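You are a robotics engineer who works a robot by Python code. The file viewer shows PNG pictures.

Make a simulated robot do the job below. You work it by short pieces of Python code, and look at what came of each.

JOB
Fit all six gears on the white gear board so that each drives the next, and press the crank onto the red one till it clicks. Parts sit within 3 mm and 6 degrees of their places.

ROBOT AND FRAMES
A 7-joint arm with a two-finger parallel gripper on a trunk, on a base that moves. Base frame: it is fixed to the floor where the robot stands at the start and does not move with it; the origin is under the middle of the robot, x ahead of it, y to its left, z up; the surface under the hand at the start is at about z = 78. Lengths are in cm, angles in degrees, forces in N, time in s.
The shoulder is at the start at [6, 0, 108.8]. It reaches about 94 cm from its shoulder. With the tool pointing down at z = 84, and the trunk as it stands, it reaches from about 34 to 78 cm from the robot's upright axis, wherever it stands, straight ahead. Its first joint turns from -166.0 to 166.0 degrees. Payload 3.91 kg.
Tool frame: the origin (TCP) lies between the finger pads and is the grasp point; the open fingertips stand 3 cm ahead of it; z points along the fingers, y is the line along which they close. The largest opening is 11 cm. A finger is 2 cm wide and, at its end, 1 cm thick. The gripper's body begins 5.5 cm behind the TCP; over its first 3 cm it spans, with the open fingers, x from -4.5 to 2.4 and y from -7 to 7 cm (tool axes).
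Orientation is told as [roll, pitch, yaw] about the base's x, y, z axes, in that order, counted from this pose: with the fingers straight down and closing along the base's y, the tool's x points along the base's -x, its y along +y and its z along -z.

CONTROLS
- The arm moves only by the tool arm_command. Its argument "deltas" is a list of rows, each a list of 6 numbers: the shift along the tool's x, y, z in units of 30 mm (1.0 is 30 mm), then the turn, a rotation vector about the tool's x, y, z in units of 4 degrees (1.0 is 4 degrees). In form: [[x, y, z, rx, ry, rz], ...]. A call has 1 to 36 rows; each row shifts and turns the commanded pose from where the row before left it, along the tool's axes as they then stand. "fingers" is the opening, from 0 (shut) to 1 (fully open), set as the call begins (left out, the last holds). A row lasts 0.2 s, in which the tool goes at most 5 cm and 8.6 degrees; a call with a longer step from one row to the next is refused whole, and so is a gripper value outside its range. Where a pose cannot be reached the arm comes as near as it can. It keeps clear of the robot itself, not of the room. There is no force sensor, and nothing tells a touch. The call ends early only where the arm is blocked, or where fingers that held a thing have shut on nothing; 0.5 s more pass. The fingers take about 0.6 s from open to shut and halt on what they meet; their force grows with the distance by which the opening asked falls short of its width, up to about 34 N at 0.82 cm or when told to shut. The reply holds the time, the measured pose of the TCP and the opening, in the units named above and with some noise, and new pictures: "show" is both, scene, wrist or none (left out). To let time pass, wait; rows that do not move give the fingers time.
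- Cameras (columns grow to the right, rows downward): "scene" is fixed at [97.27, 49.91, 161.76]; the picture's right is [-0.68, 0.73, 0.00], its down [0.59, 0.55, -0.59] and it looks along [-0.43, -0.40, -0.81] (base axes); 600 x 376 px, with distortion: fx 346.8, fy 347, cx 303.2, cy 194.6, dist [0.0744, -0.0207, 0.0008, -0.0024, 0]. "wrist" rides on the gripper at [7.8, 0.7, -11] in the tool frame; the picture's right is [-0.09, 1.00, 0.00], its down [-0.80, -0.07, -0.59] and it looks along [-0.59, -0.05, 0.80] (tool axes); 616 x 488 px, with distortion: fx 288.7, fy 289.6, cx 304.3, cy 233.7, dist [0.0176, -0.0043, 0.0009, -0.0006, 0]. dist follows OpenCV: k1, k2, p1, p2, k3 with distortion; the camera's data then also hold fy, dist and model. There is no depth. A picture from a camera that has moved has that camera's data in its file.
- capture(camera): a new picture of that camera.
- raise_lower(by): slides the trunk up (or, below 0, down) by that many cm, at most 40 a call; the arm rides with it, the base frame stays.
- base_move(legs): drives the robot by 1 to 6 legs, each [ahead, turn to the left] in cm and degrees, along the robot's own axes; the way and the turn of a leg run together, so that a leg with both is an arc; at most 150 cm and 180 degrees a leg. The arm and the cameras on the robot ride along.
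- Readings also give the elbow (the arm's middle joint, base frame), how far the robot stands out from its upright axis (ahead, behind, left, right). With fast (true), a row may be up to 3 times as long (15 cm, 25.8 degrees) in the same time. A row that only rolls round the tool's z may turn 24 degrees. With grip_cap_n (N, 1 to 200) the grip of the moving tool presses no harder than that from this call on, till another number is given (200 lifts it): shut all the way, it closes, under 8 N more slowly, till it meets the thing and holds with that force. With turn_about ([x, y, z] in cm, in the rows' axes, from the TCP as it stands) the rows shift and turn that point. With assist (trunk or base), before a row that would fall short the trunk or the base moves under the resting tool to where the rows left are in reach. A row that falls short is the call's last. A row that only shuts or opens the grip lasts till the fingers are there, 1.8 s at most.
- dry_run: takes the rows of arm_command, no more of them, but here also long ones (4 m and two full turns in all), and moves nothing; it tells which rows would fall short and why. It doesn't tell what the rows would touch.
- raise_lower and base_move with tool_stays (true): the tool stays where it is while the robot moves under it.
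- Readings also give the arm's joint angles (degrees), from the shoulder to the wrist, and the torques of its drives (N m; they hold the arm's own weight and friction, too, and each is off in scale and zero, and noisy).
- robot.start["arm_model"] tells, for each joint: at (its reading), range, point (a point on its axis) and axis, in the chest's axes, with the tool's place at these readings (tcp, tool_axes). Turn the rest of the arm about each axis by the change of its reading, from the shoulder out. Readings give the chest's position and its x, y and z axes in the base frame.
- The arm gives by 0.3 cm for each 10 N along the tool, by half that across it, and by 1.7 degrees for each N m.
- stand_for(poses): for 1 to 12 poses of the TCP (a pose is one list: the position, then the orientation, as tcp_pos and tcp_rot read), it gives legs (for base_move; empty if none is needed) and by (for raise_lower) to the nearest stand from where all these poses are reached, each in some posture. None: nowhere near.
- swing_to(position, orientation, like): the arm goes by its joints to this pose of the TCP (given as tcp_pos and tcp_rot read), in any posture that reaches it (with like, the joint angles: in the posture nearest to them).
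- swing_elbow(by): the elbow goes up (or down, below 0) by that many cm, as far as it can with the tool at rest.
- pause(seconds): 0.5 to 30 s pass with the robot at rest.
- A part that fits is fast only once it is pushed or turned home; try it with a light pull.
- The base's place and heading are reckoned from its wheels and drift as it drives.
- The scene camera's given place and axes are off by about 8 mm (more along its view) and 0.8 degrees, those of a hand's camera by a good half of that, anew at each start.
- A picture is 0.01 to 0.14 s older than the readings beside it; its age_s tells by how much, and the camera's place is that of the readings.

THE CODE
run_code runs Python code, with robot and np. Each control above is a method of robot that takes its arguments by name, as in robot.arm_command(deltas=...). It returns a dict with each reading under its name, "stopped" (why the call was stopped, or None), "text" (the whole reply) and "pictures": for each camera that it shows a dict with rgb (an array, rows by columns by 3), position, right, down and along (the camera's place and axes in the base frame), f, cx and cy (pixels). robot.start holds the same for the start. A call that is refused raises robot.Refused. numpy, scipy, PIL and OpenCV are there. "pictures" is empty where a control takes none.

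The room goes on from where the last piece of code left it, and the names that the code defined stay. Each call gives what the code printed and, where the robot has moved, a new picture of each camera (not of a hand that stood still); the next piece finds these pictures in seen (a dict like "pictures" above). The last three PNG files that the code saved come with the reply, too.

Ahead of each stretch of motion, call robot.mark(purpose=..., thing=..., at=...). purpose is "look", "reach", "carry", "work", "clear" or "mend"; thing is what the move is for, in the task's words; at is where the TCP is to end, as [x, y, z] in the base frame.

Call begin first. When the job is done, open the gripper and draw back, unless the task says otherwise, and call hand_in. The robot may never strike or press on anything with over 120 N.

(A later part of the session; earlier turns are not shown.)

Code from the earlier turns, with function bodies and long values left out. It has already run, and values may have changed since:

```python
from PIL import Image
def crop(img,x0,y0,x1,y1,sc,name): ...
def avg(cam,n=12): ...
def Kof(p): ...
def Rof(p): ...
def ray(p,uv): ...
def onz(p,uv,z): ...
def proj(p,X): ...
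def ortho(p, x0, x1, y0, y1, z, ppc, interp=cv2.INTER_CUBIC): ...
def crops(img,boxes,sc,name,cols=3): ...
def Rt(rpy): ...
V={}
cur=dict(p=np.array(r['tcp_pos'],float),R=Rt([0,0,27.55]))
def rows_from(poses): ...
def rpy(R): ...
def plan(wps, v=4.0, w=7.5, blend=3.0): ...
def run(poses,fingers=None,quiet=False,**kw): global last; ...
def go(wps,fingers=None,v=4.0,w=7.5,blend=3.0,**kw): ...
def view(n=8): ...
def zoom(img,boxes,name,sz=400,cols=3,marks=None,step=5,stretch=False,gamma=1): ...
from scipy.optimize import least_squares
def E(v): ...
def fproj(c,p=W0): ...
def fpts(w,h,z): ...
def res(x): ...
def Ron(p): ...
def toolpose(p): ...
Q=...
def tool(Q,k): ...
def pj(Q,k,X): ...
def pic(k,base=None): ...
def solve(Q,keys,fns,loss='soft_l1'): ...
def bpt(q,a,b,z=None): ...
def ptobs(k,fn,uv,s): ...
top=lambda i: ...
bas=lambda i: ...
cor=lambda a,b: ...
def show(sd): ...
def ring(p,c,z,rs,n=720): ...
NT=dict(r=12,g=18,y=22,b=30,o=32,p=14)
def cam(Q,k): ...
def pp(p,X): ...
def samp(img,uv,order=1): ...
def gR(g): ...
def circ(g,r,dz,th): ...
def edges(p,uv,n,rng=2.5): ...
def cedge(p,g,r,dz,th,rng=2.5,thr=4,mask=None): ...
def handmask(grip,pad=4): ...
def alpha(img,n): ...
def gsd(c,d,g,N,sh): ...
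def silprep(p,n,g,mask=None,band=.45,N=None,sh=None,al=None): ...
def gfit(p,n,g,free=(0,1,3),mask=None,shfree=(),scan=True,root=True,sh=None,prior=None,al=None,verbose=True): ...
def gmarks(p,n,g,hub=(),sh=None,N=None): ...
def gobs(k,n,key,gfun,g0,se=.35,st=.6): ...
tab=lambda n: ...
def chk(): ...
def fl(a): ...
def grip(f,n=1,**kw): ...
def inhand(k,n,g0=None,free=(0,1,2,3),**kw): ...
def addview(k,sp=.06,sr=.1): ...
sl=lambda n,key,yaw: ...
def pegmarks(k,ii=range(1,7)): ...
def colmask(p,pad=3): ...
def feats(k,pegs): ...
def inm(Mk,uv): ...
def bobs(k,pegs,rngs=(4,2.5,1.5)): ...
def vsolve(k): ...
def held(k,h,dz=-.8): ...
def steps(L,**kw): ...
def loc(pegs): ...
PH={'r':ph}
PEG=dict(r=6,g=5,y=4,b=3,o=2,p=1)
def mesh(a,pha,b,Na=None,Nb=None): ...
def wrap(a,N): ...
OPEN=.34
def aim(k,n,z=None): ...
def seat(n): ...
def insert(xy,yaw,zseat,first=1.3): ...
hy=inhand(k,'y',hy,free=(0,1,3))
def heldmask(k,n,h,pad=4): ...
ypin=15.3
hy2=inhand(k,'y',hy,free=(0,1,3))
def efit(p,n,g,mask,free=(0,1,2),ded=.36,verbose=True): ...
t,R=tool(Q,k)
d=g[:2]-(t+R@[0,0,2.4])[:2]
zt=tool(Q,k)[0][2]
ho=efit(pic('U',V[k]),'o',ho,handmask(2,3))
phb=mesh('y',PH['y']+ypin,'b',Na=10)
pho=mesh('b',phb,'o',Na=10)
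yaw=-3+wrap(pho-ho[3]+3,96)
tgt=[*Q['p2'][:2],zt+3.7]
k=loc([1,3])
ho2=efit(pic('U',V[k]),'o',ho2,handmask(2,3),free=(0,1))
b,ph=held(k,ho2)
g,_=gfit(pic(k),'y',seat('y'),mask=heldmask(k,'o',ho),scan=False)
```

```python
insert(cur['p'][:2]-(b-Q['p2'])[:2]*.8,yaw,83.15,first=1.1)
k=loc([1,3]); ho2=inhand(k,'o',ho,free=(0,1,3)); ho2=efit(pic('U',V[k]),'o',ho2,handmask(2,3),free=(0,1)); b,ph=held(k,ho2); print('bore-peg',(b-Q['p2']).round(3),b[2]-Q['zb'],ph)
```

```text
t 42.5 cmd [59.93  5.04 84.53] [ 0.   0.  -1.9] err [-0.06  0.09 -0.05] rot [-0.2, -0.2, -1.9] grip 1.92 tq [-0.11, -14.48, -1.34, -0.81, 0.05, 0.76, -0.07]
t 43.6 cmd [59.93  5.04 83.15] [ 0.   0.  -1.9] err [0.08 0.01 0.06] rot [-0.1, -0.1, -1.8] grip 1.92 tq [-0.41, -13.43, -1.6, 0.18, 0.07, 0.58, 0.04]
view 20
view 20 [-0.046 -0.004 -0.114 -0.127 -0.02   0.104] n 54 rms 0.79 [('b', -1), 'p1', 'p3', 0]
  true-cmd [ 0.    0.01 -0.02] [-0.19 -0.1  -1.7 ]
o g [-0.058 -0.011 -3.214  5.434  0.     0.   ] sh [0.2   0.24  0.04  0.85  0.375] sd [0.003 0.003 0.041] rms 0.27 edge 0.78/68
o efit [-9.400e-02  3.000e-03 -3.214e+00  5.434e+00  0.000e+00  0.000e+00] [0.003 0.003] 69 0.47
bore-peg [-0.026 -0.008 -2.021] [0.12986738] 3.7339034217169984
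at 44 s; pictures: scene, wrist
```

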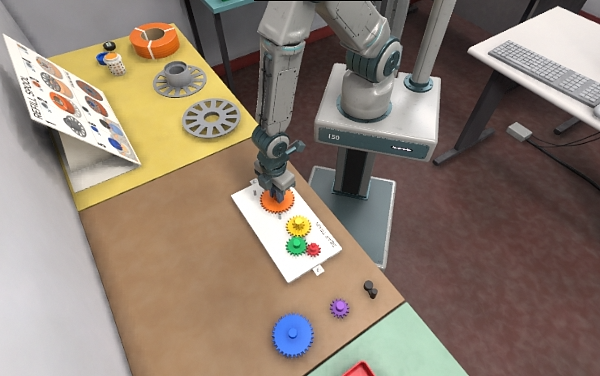

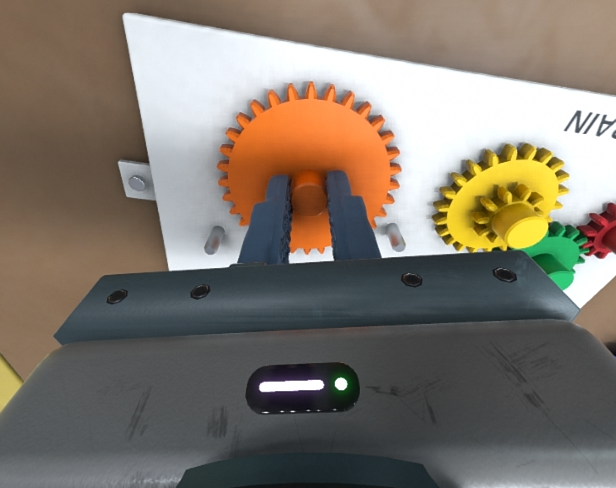

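```python
PH['o']=ph
robot.mark(purpose='clear',thing='orange gear',at=fl([*cur['p'][:2],88]))
grip(OPEN)
tgt=[*Q['Gb'][:2],86.]
robot.mark(purpose='reach',thing='blue gear',at=fl([*tgt[:2],83.1]))
go([[*cur['p'][:2],89,yaw],[*tgt[:2],88.5,20],tgt+[20]])
p=view(); k=max(V); addview(k)
g,d=aim(k,'b'); g=efit(pic(k),'b',g,handmask(4)); efit(pic(k),'b',g,handmask(4),free=(0,1,2,4,5)); t,R=tool(Q,k); d=g[:2]-(t+R@[0,0,2.4])[:2]; print(d,t[2]-g[2])
zoom(V[k]['rgbf'],[(308,155,85)],'a.png',sz=900,cols=1,step=10,marks=gmarks(pic(k),'b',g,[(1,0),(1,1)]));
```

```text
t 44.1 cmd [59.93  5.04 83.15] [ 0.   0.  -1.9] err [-0.18 -0.   -0.07] rot [-0.1, -0.1, -1.8] grip 3.75 tq [0.0, -16.07, -0.77, -1.83, 0.08, -0.09, -0.03]
t 47.2 cmd [83.94 33.88 86.  ] [ 0.  0. 20.] err [-0.04  0.11  0.  ] rot [0.2, 0.0, 20.0] grip 3.75 tq [-0.61, -27.78, -0.89, -5.9, 0.19, -0.17, 0.04]
view 21
b g [83.967 33.719 79.899 -7.583  0.     0.   ] sh [0.2   0.24  0.04  0.85  0.375] sd [0.003 0.004 0.051] rms 0.15 edge 0.40/48
aim [ 0.14 -0.22] tool-cmd [-0.11  0.05  0.12]
b efit [83.947 33.725 80.019 -7.583  0.     0.   ] [0.005 0.004 0.022] 52 0.35
b efit [83.938 33.723 80.016 -7.583 -0.298  0.904] [0.006 0.004 0.019 0.321 0.301] 53 0.3
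[ 0.11841062 -0.21199136] 6.0980754742905106
at 47 s; pictures: scene, wrist, a.png
```

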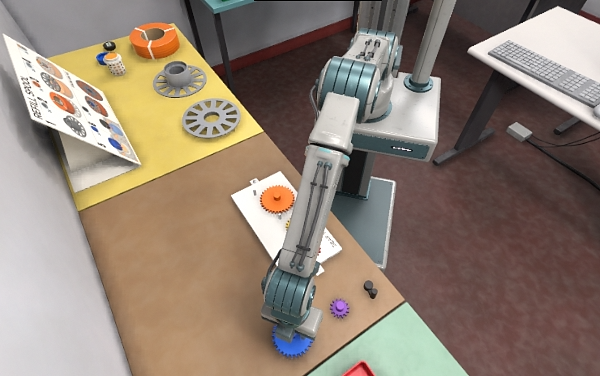

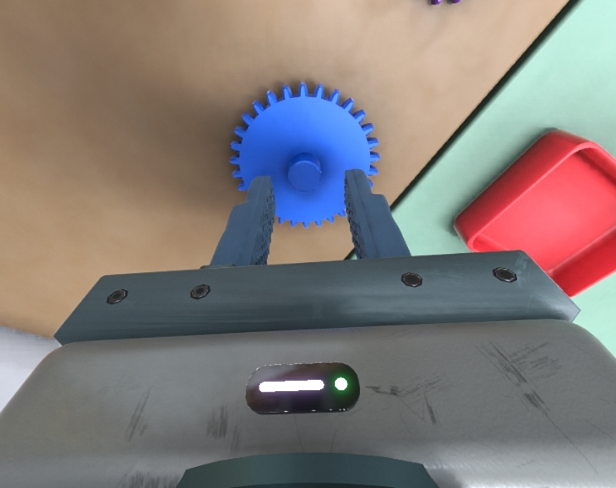

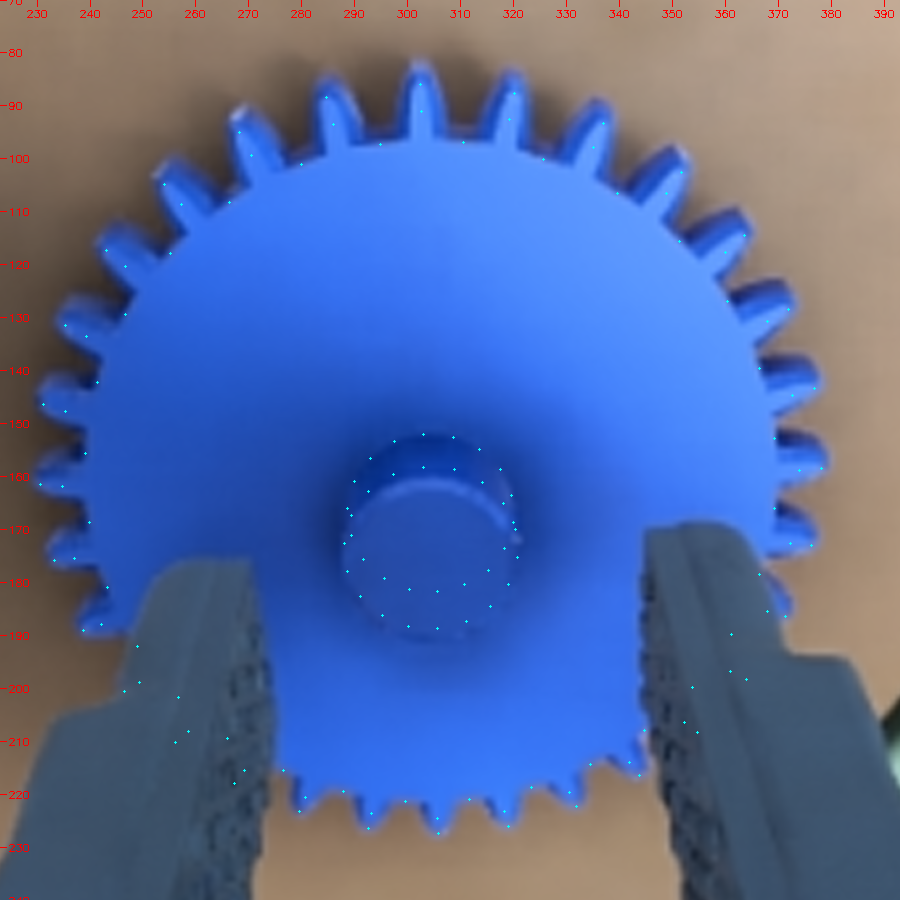

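```python
go([[*(cur['p'][:2]+d),83.22,20]],v=2.5); grip(0)
p=view(); k=max(V); addview(k); zt=tool(Q,k)[0][2]; print('tool z',zt)
hb=inhand(k,'b',[0,0,-3.3,g[3]-20+24,0,0],free=(0,1,3)); hb=efit(pic('U',V[k]),'b',hb,handmask(2,3))
yaw=wrap(phb-hb[3],30); print(yaw)
tgt=[*Q['p3'][:2],81.15+.65+1.9-hb[2]]
robot.mark(purpose='carry',thing='blue gear',at=fl([*tgt[:2],zt+1.05]))
go([[*cur['p'][:2],89.7,20],[*tgt[:2],89.7,yaw],tgt+[yaw]],blend=2)
k=loc([1]); hb2=inhand(k,'b',hb,free=(0,1,3)); hb2=efit(pic('U',V[k]),'b',hb2,handmask(2,3),free=(0,1)); b,ph=held(k,hb2,-1.9); print('bore-peg',(b-Q['p3']).round(3),ph)
for n in 'yo': g,_=gfit(pic(k),n,seat(n),mask=heldmask(k,'b',hb),scan=False); g=efit(pic(k),n,g,heldmask(k,'b',hb)); print('   vs seat',(g-seat(n)).round(3))
zoom(V[k]['rgbf'],[(240,140,110),(400,150,90)],'a.png',sz=800,cols=2,step=10,marks=np.r_[gmarks(pic('U',V[k]),'b',hb,[(1,0),(1,1.35)]),gmarks(pic(k),'o',seat('o')),gmarks(pic(k),'y',seat('y')+[0,0,1.1,ypin,0,0],N=10)]);
```

```text
t 48.1 cmd [84.05 33.66 83.22] [ 0.  0. 20.] err [-0.04  0.02  0.08] rot [0.2, -0.1, 20.0] grip 3.75 tq [0.08, -27.32, -0.61, -6.09, 0.12, -0.15, -0.1]
t 48.7 cmd [84.05 33.66 83.22] [ 0.  0. 20.] err [-0.04  0.02  0.07] rot [0.2, -0.1, 20.0] grip 1.84 tq [-0.41, -27.57, -0.64, -5.8, 0.17, -0.1, -0.07]
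view 22
tool z 83.1348702657938
b g [ 0.083 -0.014 -3.3   -3.398  0.     0.   ] sh [0.2   0.24  0.04  0.85  0.375] sd [0.002 0.003 0.041] rms 0.134 edge 0.35/60
b efit [ 0.082 -0.013 -3.245 -3.398  0.     0.   ] [0.004 0.003 0.013] 60 0.45
-3.2599094240360103
t 51.6 cmd [63.85 10.   86.95] [ 0.   0.  -3.3] err [-0.14 -0.04  0.14] rot [0.1, 0.1, -3.2] grip 1.84 tq [-0.25, -17.51, -1.09, -3.12, 0.08, -0.2, -0.04]
view 23
view 23 [-0.093 -0.127 -0.047  0.023 -0.009 -0.011] n 68 rms 0.68 [('a', -1), ('b', -1), ('a', 1), ('b', 1), 'p1', 0, 1, 2, 3, 4]
  true-cmd [-0.18 -0.05 -0.04] [ 0.14  0.02 -3.07]
b g [ 0.083 -0.012 -3.245 -3.392  0.     0.   ] sh [0.2   0.24  0.04  0.85  0.375] sd [0.003 0.003 0.041] rms 0.143 edge 0.32/51
b efit [ 0.09  -0.014 -3.245 -3.392  0.     0.   ] [0.004 0.004] 56 1.1
bore-peg [-0.087 -0.055  0.631] -6.46564057713946
y g [62.561 15.904 79.82   3.39   0.     0.   ] sh [0.2   0.24  0.04  0.85  0.375] sd [0.005 0.004 0.092] rms 0.332 edge 0.62/42
y efit [62.496 15.859 79.937  3.39   0.     0.   ] [0.007 0.011 0.026] 42 0.34
   vs seat [ 0.024 -0.033  0.117  0.14   0.     0.   ]
o g [59.846  5.02  79.82   3.882  0.     0.   ] sh [0.2   0.24  0.04  0.85  0.375] sd [0.003 0.004 0.047] rms 0.189 edge 0.62/49
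o efit [59.833  5.027 79.854  3.882  0.     0.   ] [0.003 0.007 0.019] 55 0.41
   vs seat [-0.037 -0.031  0.034  0.148  0.     0.   ]
at 52 s; pictures: scene, wrist, a.png
```

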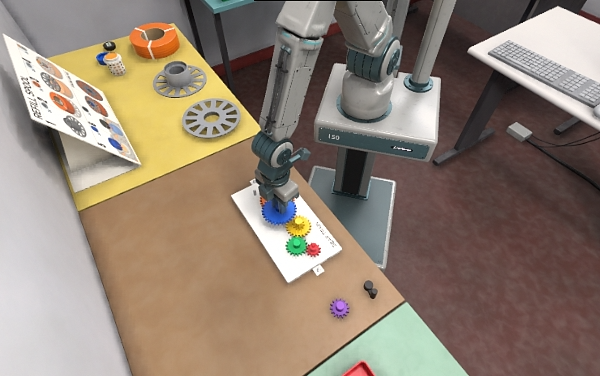

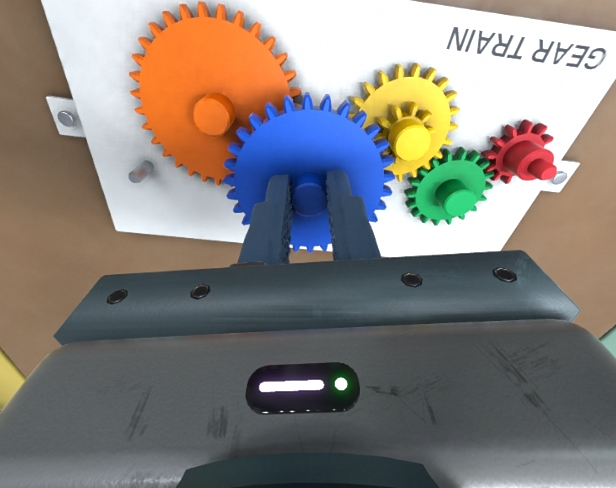

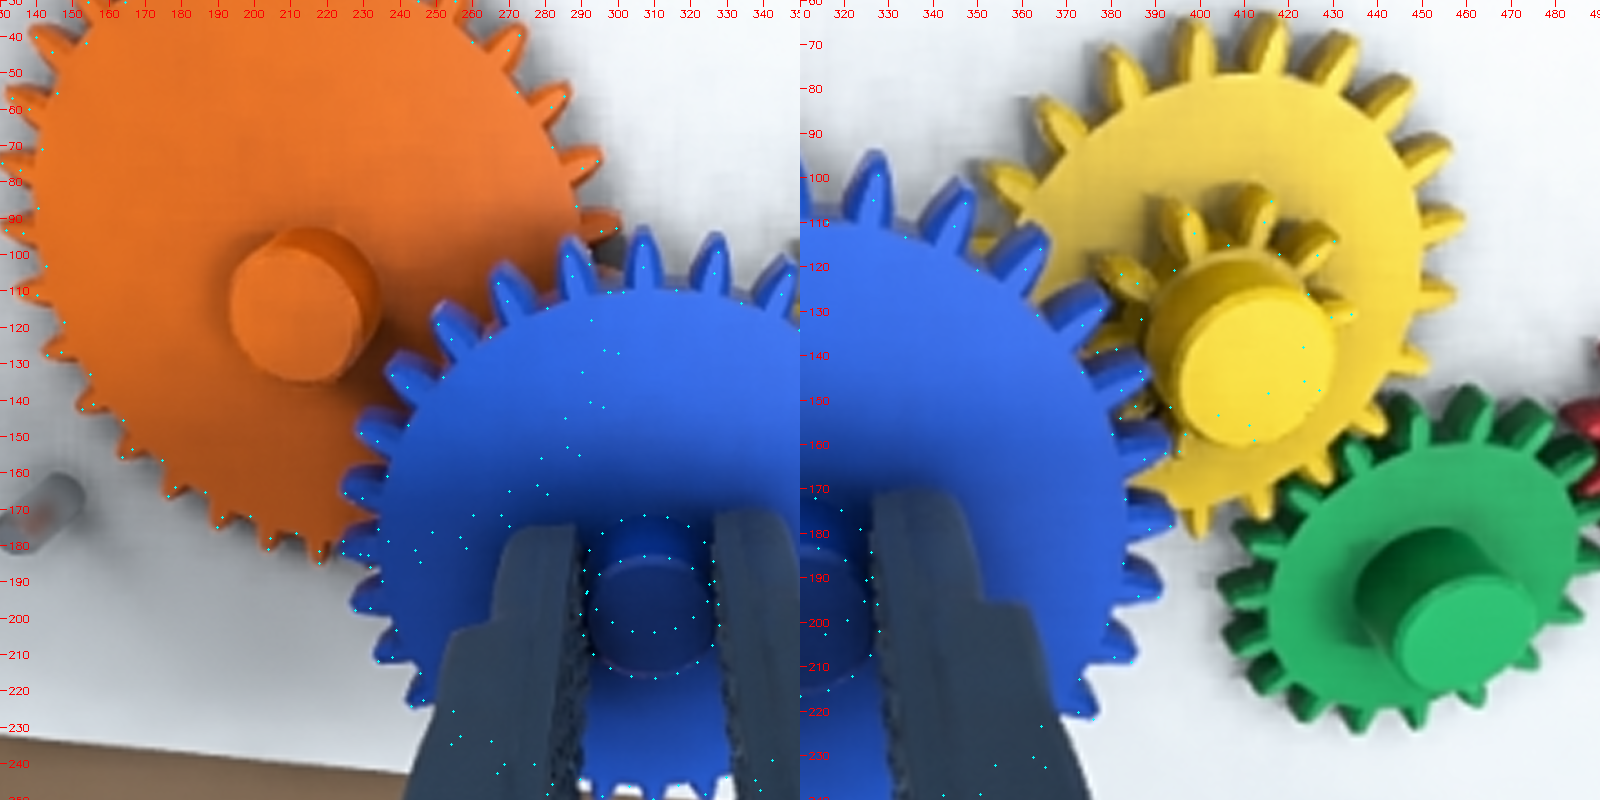

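```python
xy=cur['p'][:2]-(b-Q['p3'])[:2]*.8
r=steps([[*xy,z,yaw] for z in(86.75,86.35,85.95,85.55)])
if r['tcp_pos'][2]-85.55<.45 and r['joint torques'][1]<-13:
    steps([[*xy,z,yaw] for z in(85.2,84.9,84.65)])
def bluecheck():
    global k,b,ph,hb2,go_
    k=loc([1]); hb2=inhand(k,'b',hb,free=(0,1,3)); b,ph=held(k,hb2,-1.9); print('bore-peg',(b-Q['p3']).round(3),'above board',b[2]-Q['zb'],ph)
    for n in 'yo': go_,_=gfit(pic(k),n,seat(n),mask=heldmask(k,'b',hb),scan=True,verbose=False); print(n,'vs seat',(go_-seat(n))[:2].round(3),wrap(go_[3]-PH[n],NT[n]))
    zoom(V[k]['rgbf'],[(240,140,110),(400,150,70)],'a.png',sz=800,cols=2,step=10,marks=np.r_[gmarks(pic('U',V[k]),'b',hb,[(1,0),(1,1.35)]),gmarks(pic(k),'o',seat('o')),gmarks(pic(k),'y',seat('y')+[0,0,1.1,ypin,0,0],N=10)]);
bluecheck()
```

```text
t 52.7 cmd [63.92 10.04 85.55] [ 0.   0.  -3.3] err [-0.04 -0.04  0.08] rot [0.2, 0.1, -3.2] grip 1.84 tq [-0.09, -17.02, -1.08, -3.24, -0.02, 0.05, 0.02]
t 53.6 cmd [63.92 10.04 84.65] [ 0.   0.  -3.3] err [-0.05 -0.17  0.57] rot [0.1, 0.1, -3.1] grip 1.85 tq [0.07, -10.68, -0.96, -1.15, 0.05, -0.13, -0.04]
view 24
view 24 [-0.049 -0.083  0.043 -0.039 -0.115  0.081] n 56 rms 0.56 [('a', -1), ('b', -1), ('a', 1), ('b', 1), 'p1', 0, 1, 2, 3]
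  true-cmd [-0.11 -0.04  0.48] [-0.12  0.05 -3.06]
b g [ 0.08  -0.017 -3.245 -3.495  0.     0.   ] sh [0.2   0.24  0.04  0.85  0.375] sd [0.003 0.003 0.042] rms 0.153 edge 0.37/57
bore-peg [ 0.032 -0.025 -1.145] above board [1.00427583] -6.554264433542292
y vs seat [ 0.512 -0.161] -7.709605766775634
o vs seat [-0.024 -0.051] 0.1433041205095522
at 54 s; pictures: scene, wrist, a.png
```

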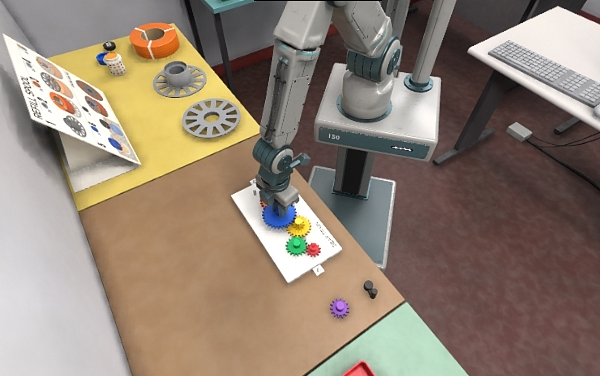

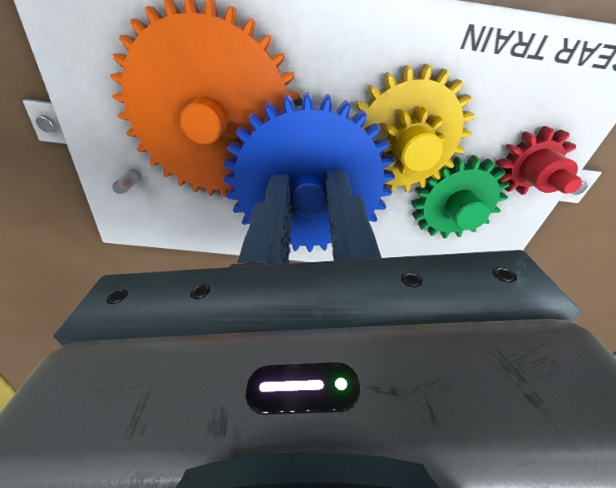

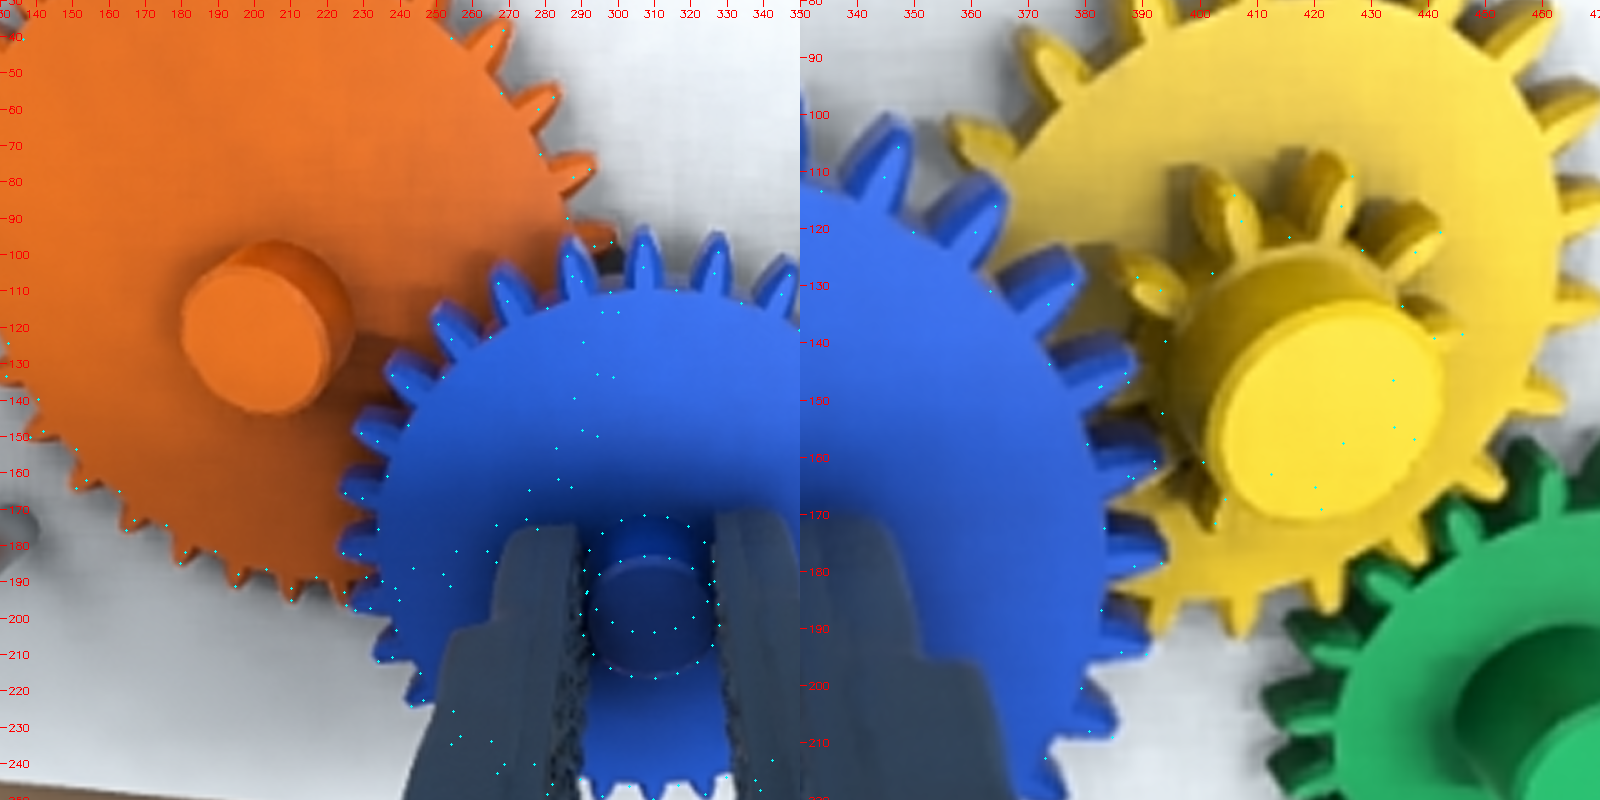

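```python
robot.mark(purpose='work',thing='blue gear',at=fl([*xy,84.2]))
y0=yaw; yaw=y0+12
def about(y): 
    f=lambda a:(E([0,0,a])@[hb[0],hb[1],0])[:2]
    return xy0+f(y0)-f(y)
xy0=xy.copy()
steps([[*about(y0+a),z,y0+a] for z,a in((85.15,0),(85.35,3),(85.35,9),(85.2,12),(84.95,12),(84.7,12))])
bluecheck()
```

```text
t 54.9 cmd [63.92 10.02 84.7 ] [0.  0.  8.7] err [-0.18  0.06  0.51] rot [-0.5, -0.1, 8.9] grip 1.84 tq [-1.03, -10.48, -0.45, -1.0, 0.13, -0.12, -0.04]
view 25
view 25 [-0.067 -0.065 -0.102  0.04  -0.076  0.056] n 61 rms 0.61 [('a', -1), ('b', -1), ('a', 1), ('b', 1), 'p1', 0, 1, 2, 3]
  true-cmd [-0.14  0.07  0.42] [-0.55 -0.17  8.94]
b g [ 0.081 -0.017 -3.245 -3.723  0.     0.   ] sh [0.2   0.24  0.04  0.85  0.375] sd [0.003 0.003 0.043] rms 0.169 edge 0.36/54
bore-peg [ 0.03   0.043 -1.159] above board [0.99024963] 5.213638793289701
y vs seat [ 0.57  -0.146] 6.5806010677408935
o vs seat [-0.02  -0.035] 0.0623485521455347
at 55 s; pictures: scene, wrist, a.png
```

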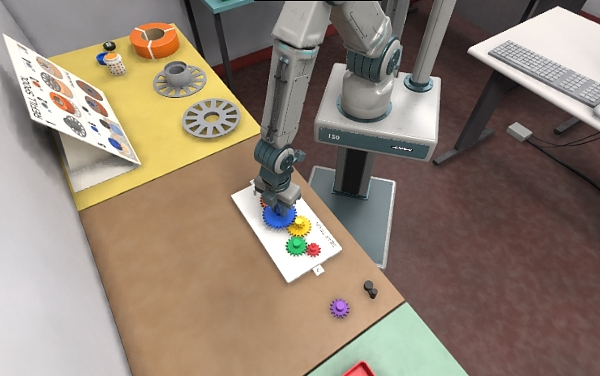

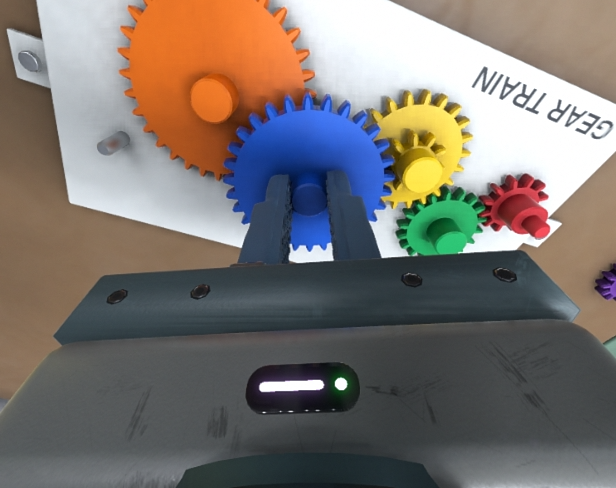

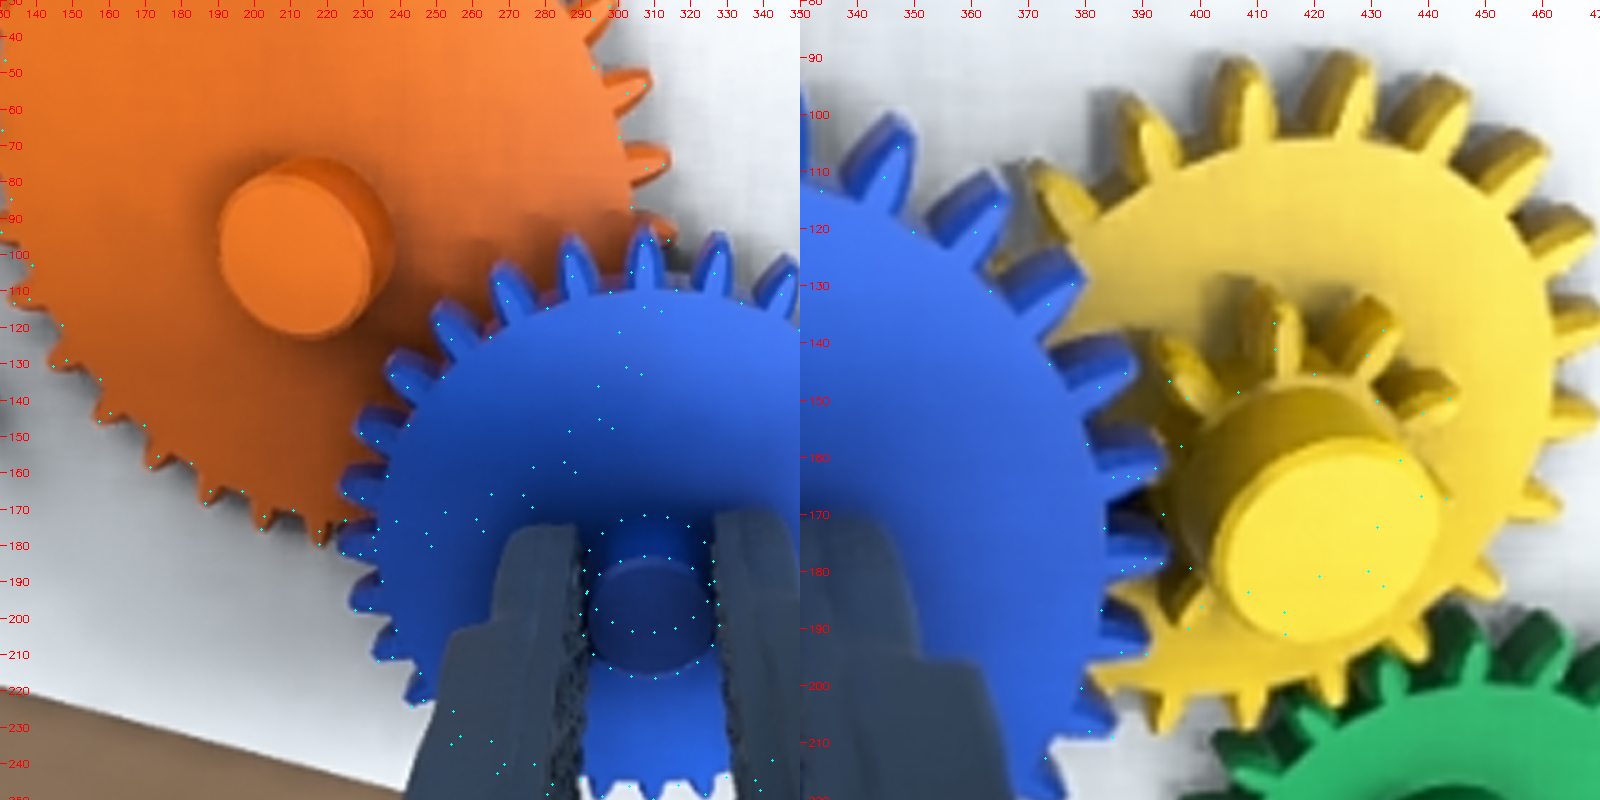

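```python
yaw=y0+24
r=steps([[*about(y0+a),z,y0+a] for z,a in((85.15,12),(85.35,15),(85.35,21),(85.2,24.1),(84.95,24.1),(84.7,24.1))])
if r['tcp_pos'][2]-84.7<.33 and r['joint torques'][1]<-13.5:
    steps([[*about(yaw),z,yaw+.1] for z in(84.45,84.25,84.1)])
bluecheck()
```

```text
t 56.5 cmd [63.92 10.01 84.7 ] [ 0.   0.  20.8] err [-0.08  0.01  0.06] rot [-0.1, 0.0, 20.9] grip 1.84 tq [-0.12, -17.16, -0.61, -3.1, 0.1, -0.06, -0.06]
t 57.3 cmd [63.92 10.01 84.1 ] [ 0.   0.  20.8] err [-0.1   0.07  0.36] rot [-0.4, 0.1, 21.0] grip 1.84 tq [-0.68, -13.95, 0.45, -3.43, 0.36, -0.87, -0.06]
view 26
view 26 [-0.016  0.026 -0.102 -0.019 -0.123  0.056] n 69 rms 0.73 [('a', -1), ('b', -1), ('a', 1), ('b', 1), 'p1', 0, 1, 2, 3, 4]
  true-cmd [-0.12  0.02  0.21] [-0.29  0.04 21.01]
b g [ 0.082 -0.018 -3.245 -3.744  0.     0.   ] sh [0.2   0.24  0.04  0.85  0.375] sd [0.003 0.003 0.043] rms 0.178 edge 0.43/56
bore-peg [ 0.036  0.02  -1.965] above board [0.18403872] 17.266689341531123
y vs seat [ 0.551 -0.167] 6.099557713839779
o vs seat [-0.008 -0.045] 0.005313772313868981
at 57 s; pictures: scene, wrist, a.png
```

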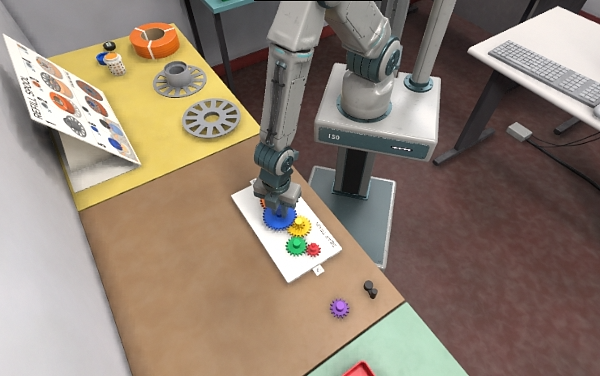

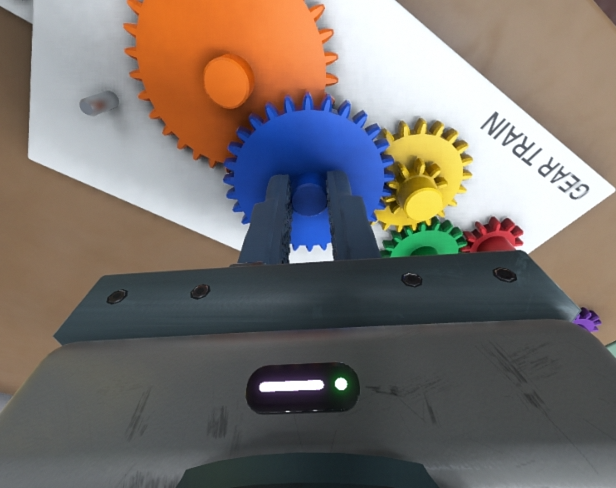

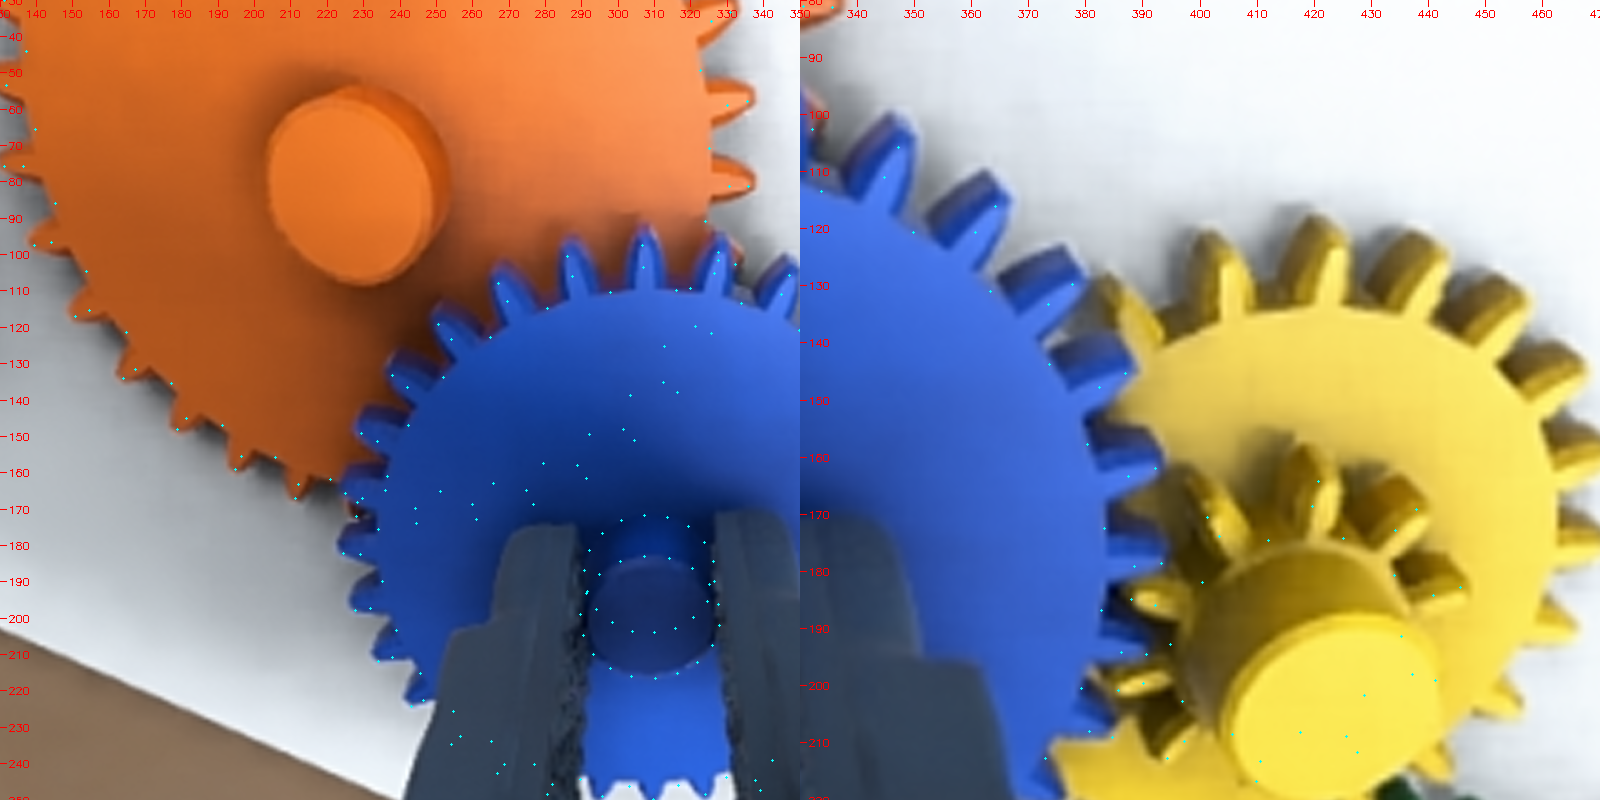

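```python
PH['b']=ph
robot.mark(purpose='clear',thing='blue gear',at=fl([*cur['p'][:2],88]))
grip(OPEN)
tgt=[*Q['Gp'][:2],85.5]
robot.mark(purpose='reach',thing='purple gear',at=fl([*tgt[:2],82.1]))
go([[*cur['p'][:2],89,yaw],[*tgt[:2],88.5,25],tgt+[25]],blend=2.5)
p=view(); k=max(V); addview(k); bobs(k,[])
g,d=aim(k,'p'); g2=efit(pic(k),'p',g,handmask(4)); t,R=tool(Q,k); print(d,t[2]-g2[2])
zoom(V[k]['rgbf'],[(308,165,60)],'a.png',sz=800,cols=1,step=10,marks=gmarks(pic(k),'p',g,[(1,0),(1,1.7)]));
```

```text
t 58.0 cmd [63.92 10.01 84.1 ] [ 0.   0.  20.8] err [-0.01  0.23  0.06] rot [-0.1, 0.0, 21.0] grip 3.81 tq [0.39, -16.23, -0.79, -2.83, 0.06, -0.12, -0.14]
t 60.6 cmd [72.1 37.9 85.5] [ 0.  0. 25.] err [-0.26  0.15  0.07] rot [-0.2, -0.1, 25.1] grip 3.75 tq [0.52, -23.84, -0.43, -4.84, 0.08, -0.17, -0.08]
view 27
view 27 [-0.028  0.007 -0.022  0.018  0.012 -0.018] n 9 rms 0.24 [('a', 1)]
p g [72.123 37.759 78.721  5.961  0.     0.   ] sh [0.2   0.24  0.04  0.85  0.375] sd [0.004 0.004 0.134] rms 0.105 edge 0.13/41
aim [ 0.31 -0.25] tool-cmd [-0.29  0.11 -0.15]
p efit [72.224 37.79  78.445  5.961  0.     0.   ] [0.016 0.006 0.048] 38 0.31
[ 0.30949841 -0.25193401] 6.90093361468243
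at 61 s; pictures: scene, wrist, a.png
```

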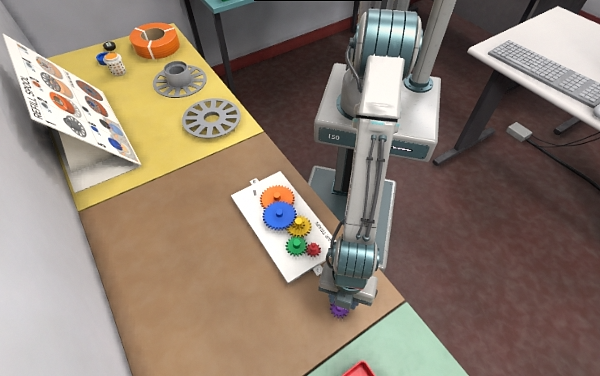

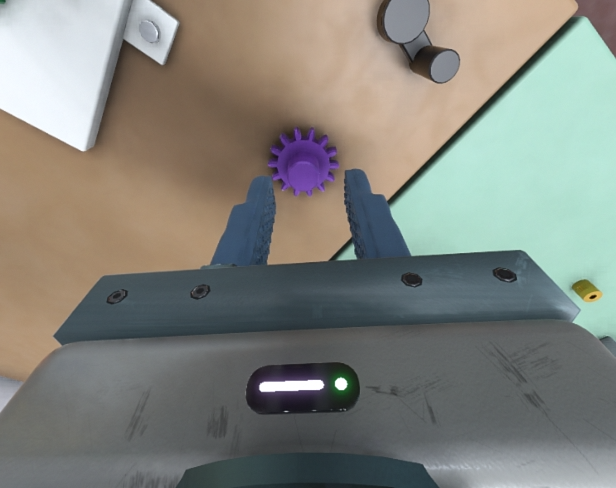

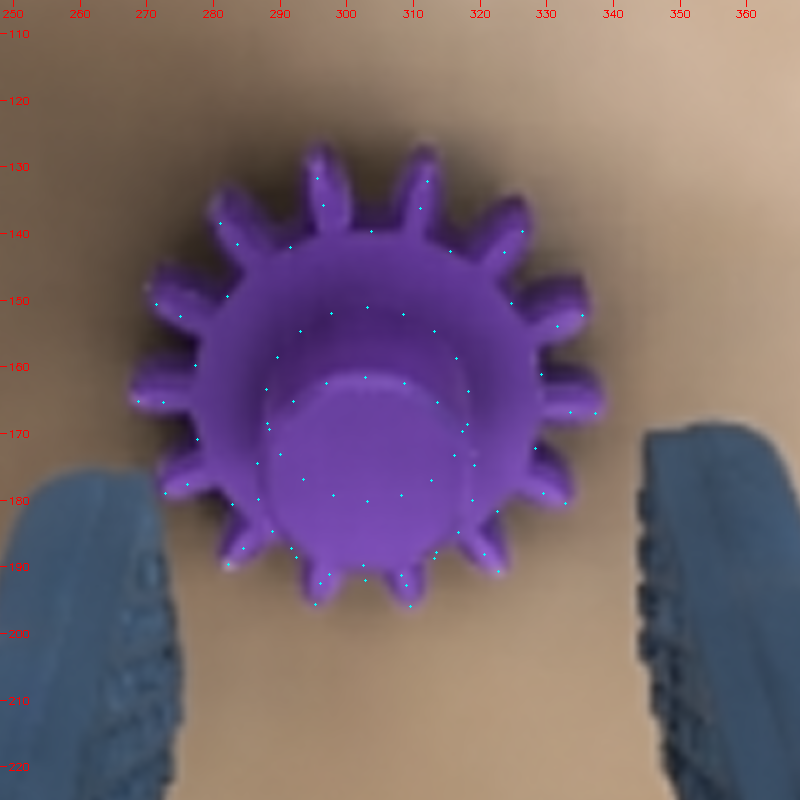

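```python
go([[*(cur['p'][:2]+d*.7),82.18,25]],v=2.5); grip(0)
p=view(); k=max(V); addview(k); bobs(k,[]); zt=tool(Q,k)[0][2]; print('tool z',zt)
hp=inhand(k,'p',[0,0,78.75-zt,g[3]-25+360/14,0,0],free=(0,1,3)); inhand(k,'p',hp); efit(pic('U',V[k]),'p',hp,handmask(2,3))
yaw=5+wrap(mesh('o',PH['o'],'p')-hp[3]-5,14); print(yaw)
tgt=[*Q['p1'][:2],81.15+.65+.8-hp[2]]
robot.mark(purpose='carry',thing='purple gear',at=fl([*tgt[:2],zt+1.05]))
go([[*cur['p'][:2],89,25],[*tgt[:2],89,yaw],tgt+[yaw]],blend=2.5)
k=loc([]); hp2=inhand(k,'p',hp,free=(0,1,3)); inhand(k,'p',free=(0,1,3)); efit(pic('U',V[k]),'p',hp2,handmask(2,3),free=(0,1)); b,ph=held(k,hp2); print('bore-peg',(b-Q['p1']).round(3),ph)
def seat(n): return np.r_[Q['p%d'%PEG[n]][:2],79.86+(1.1 if n=='b' else 0),PH[n],0,0]
for n in 'bo': g,_=gfit(pic(k),n,seat(n),mask=heldmask(k,'p',hp),scan=False); g=efit(pic(k),n,g,heldmask(k,'p',hp)); print('   vs seat',(g-seat(n)).round(3))
zoom(V[k]['rgbf'],[(308,170,60),(460,150,140)],'a.png',sz=800,cols=2,step=10,marks=np.r_[gmarks(pic('U',V[k]),'p',hp,[(1,0),(1,1.7)]),gmarks(pic(k),'o',seat('o')),gmarks(pic(k),'b',seat('b'))]);
```

```text
t 61.7 cmd [72.31 37.72 82.18] [ 0.  0. 25.] err [-0.24  0.15  0.17] rot [-0.1, -0.2, 25.1] grip 3.75 tq [0.05, -23.15, -0.94, -4.97, 0.12, -0.2, -0.04]
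t 62.2 cmd [72.31 37.72 82.18] [ 0.  0. 25.] err [-0.24  0.16  0.13] rot [-0.1, -0.2, 25.1] grip 1.9 tq [0.03, -24.32, -0.47, -5.11, 0.11, -0.05, -0.05]
view 28
view 28 [0. 0. 0. 0. 0. 0.] n 6 rms 0.0 []
tool z 82.27277672829877
p g [ 0.089 -0.01  -3.523  6.27   0.     0.   ] sh [0.2   0.24  0.04  0.85  0.375] sd [0.005 0.006 0.178] rms 0.162 edge 0.23/8
p g [-0.132  0.008 -2.966  6.346  0.     0.   ] sh [0.2   0.24  0.04  0.85  0.375] sd [0.02  0.007 0.047 0.182] rms 0.12 edge 0.48/11
p efit [-0.127  0.06  -2.941  6.27   0.     0.   ] [0.027 0.026 0.064] 11 0.27
16.55324228602448
t 65.5 cmd [62.82 -1.22 86.12] [ 0.   0.  16.6] err [0.11 0.07 0.11] rot [-0.1, 0.3, 16.6] grip 1.9 tq [0.42, -17.63, -0.73, -3.23, 0.17, -0.18, -0.11]
view 29
view 29 [ 0.082  0.082 -0.013  0.008 -0.022 -0.009] n 25 rms 0.41 [('a', -1), ('b', -1), ('a', 1)]
  true-cmd [ 0.06  0.15 -0.05] [-0.23  0.28 16.83]
p g [ 0.104 -0.009 -3.523  6.559  0.     0.   ] sh [0.2   0.24  0.04  0.85  0.375] sd [0.005 0.006 0.177] rms 0.161 edge 0.35/11
p g [ 5.7000e-02 -2.0000e-03 -3.4000e+00 -1.9125e+01  0.0000e+00  0.0000e+00] sh [0.2   0.24  0.04  0.85  0.375] sd [0.005 0.006 0.177] rms 0.151 edge 0.39/12
p efit [ 0.097  0.018 -3.523  6.559  0.     0.   ] [0.006 0.012] 12 0.29
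bore-peg [0.147 0.15  0.615] 23.385890284464182
b g [63.852 10.11  80.96  17.412  0.     0.   ] sh [0.2   0.24  0.04  0.85  0.375] sd [0.003 0.005 0.067] rms 0.19 edge 0.38/60
b efit [63.833 10.013 81.073 17.412  0.     0.   ] [0.005 0.012 0.017] 60 0.38
   vs seat [-0.016  0.015  0.113  0.145  0.     0.   ]
o g [59.874  5.111 79.86   3.83   0.     0.   ] sh [0.2   0.24  0.04  0.85  0.375] sd [0.003 0.003 0.045] rms 0.421 edge 1.01/64
o efit [59.826  5.106 79.961  3.83   0.     0.   ] [0.003 0.005 0.012] 65 0.36
   vs seat [-0.044  0.048  0.101  0.096  0.     0.   ]
at 65 s; pictures: scene, wrist, a.png
```

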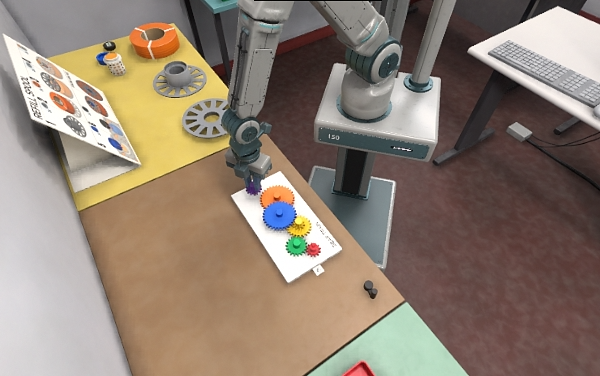

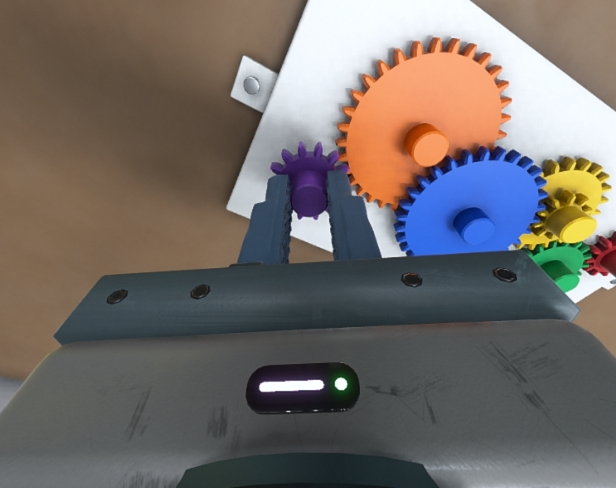

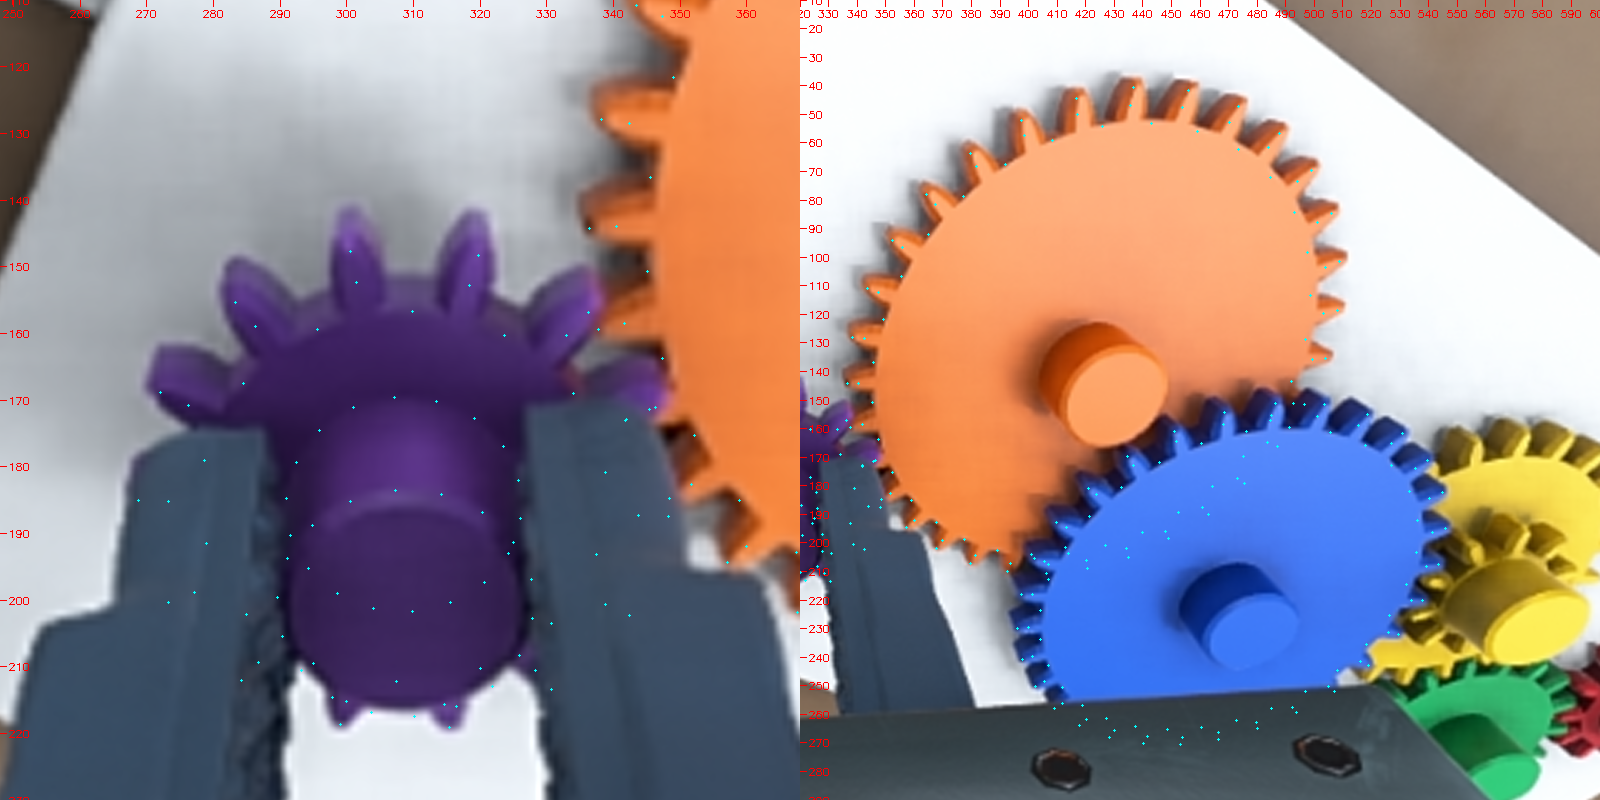

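```python
hp=inhand(k,'p',hp2+[-.08,0,.22,0,0,0],free=(0,1,3)); b,ph=held(k,hp); print((b-Q['p1']).round(3))
yaw+=wrap(mesh('o',g[3],'p')-ph,14); print(yaw)
insert(cur['p'][:2]-(b-Q['p1'])[:2]*.85,yaw,83.15,first=1.6)
k=loc([]); hp2=inhand(k,'p',hp,free=(0,1,3)); b,ph=held(k,hp2); print('bore-peg',(b-Q['p1']).round(3),b[2]-Q['zb'],ph)
zoom(V[k]['rgbf'],[(328,170,70)],'a.png',sz=800,cols=1,step=10,marks=np.r_[gmarks(pic('U',V[k]),'p',hp,[(1,0),(1,1.7)]),gmarks(pic(k),'o',seat('o'))])
Image.fromarray(np.hstack([zoom(V[5]['rgbf'],[(570,135,50)],None,sz=750,cols=1,step=10,gamma=.6),zoom(V[27]['rgbf'],[(418,45,50)],None,sz=750,cols=1,step=10,gamma=.7)])).save('b.png')
```

```text
p g [ 2.000e-02  4.000e-03 -3.303e+00  6.702e+00  0.000e+00  0.000e+00] sh [0.2   0.24  0.04  0.85  0.375] sd [0.005 0.006 0.179] rms 0.147 edge 0.44/13
[0.063 0.139 0.835]
15.628570883389465
t 66.6 cmd [62.77 -1.34 84.52] [ 0.   0.  15.6] err [0.08 0.11 0.1 ] rot [0.1, -0.3, 15.8] grip 1.9 tq [0.97, -16.65, -1.53, -1.89, -0.03, 0.13, -0.04]
t 67.6 cmd [62.77 -1.34 83.15] [ 0.   0.  15.6] err [0.02 0.02 0.34] rot [0.1, -0.4, 15.7] grip 1.9 tq [0.54, -13.45, -1.91, -1.24, -0.17, 0.24, 0.04]
view 30
view 30 [ 0.019 -0.042 -0.007 -0.014 -0.005  0.041] n 19 rms 0.28 [('a', -1), ('b', -1)]
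  true-cmd [-0.02  0.14  0.28] [ 0.08 -0.34 15.8 ]
p g [ 0.032 -0.012 -3.303  6.2    0.     0.   ] sh [0.2   0.24  0.04  0.85  0.375] sd [0.006 0.007 0.184] rms 0.137 edge 1.85/6
bore-peg [-0.018  0.026 -1.806] [0.34330381] 21.996744757686713
at 68 s; pictures: scene, wrist, a.png, b.png
```

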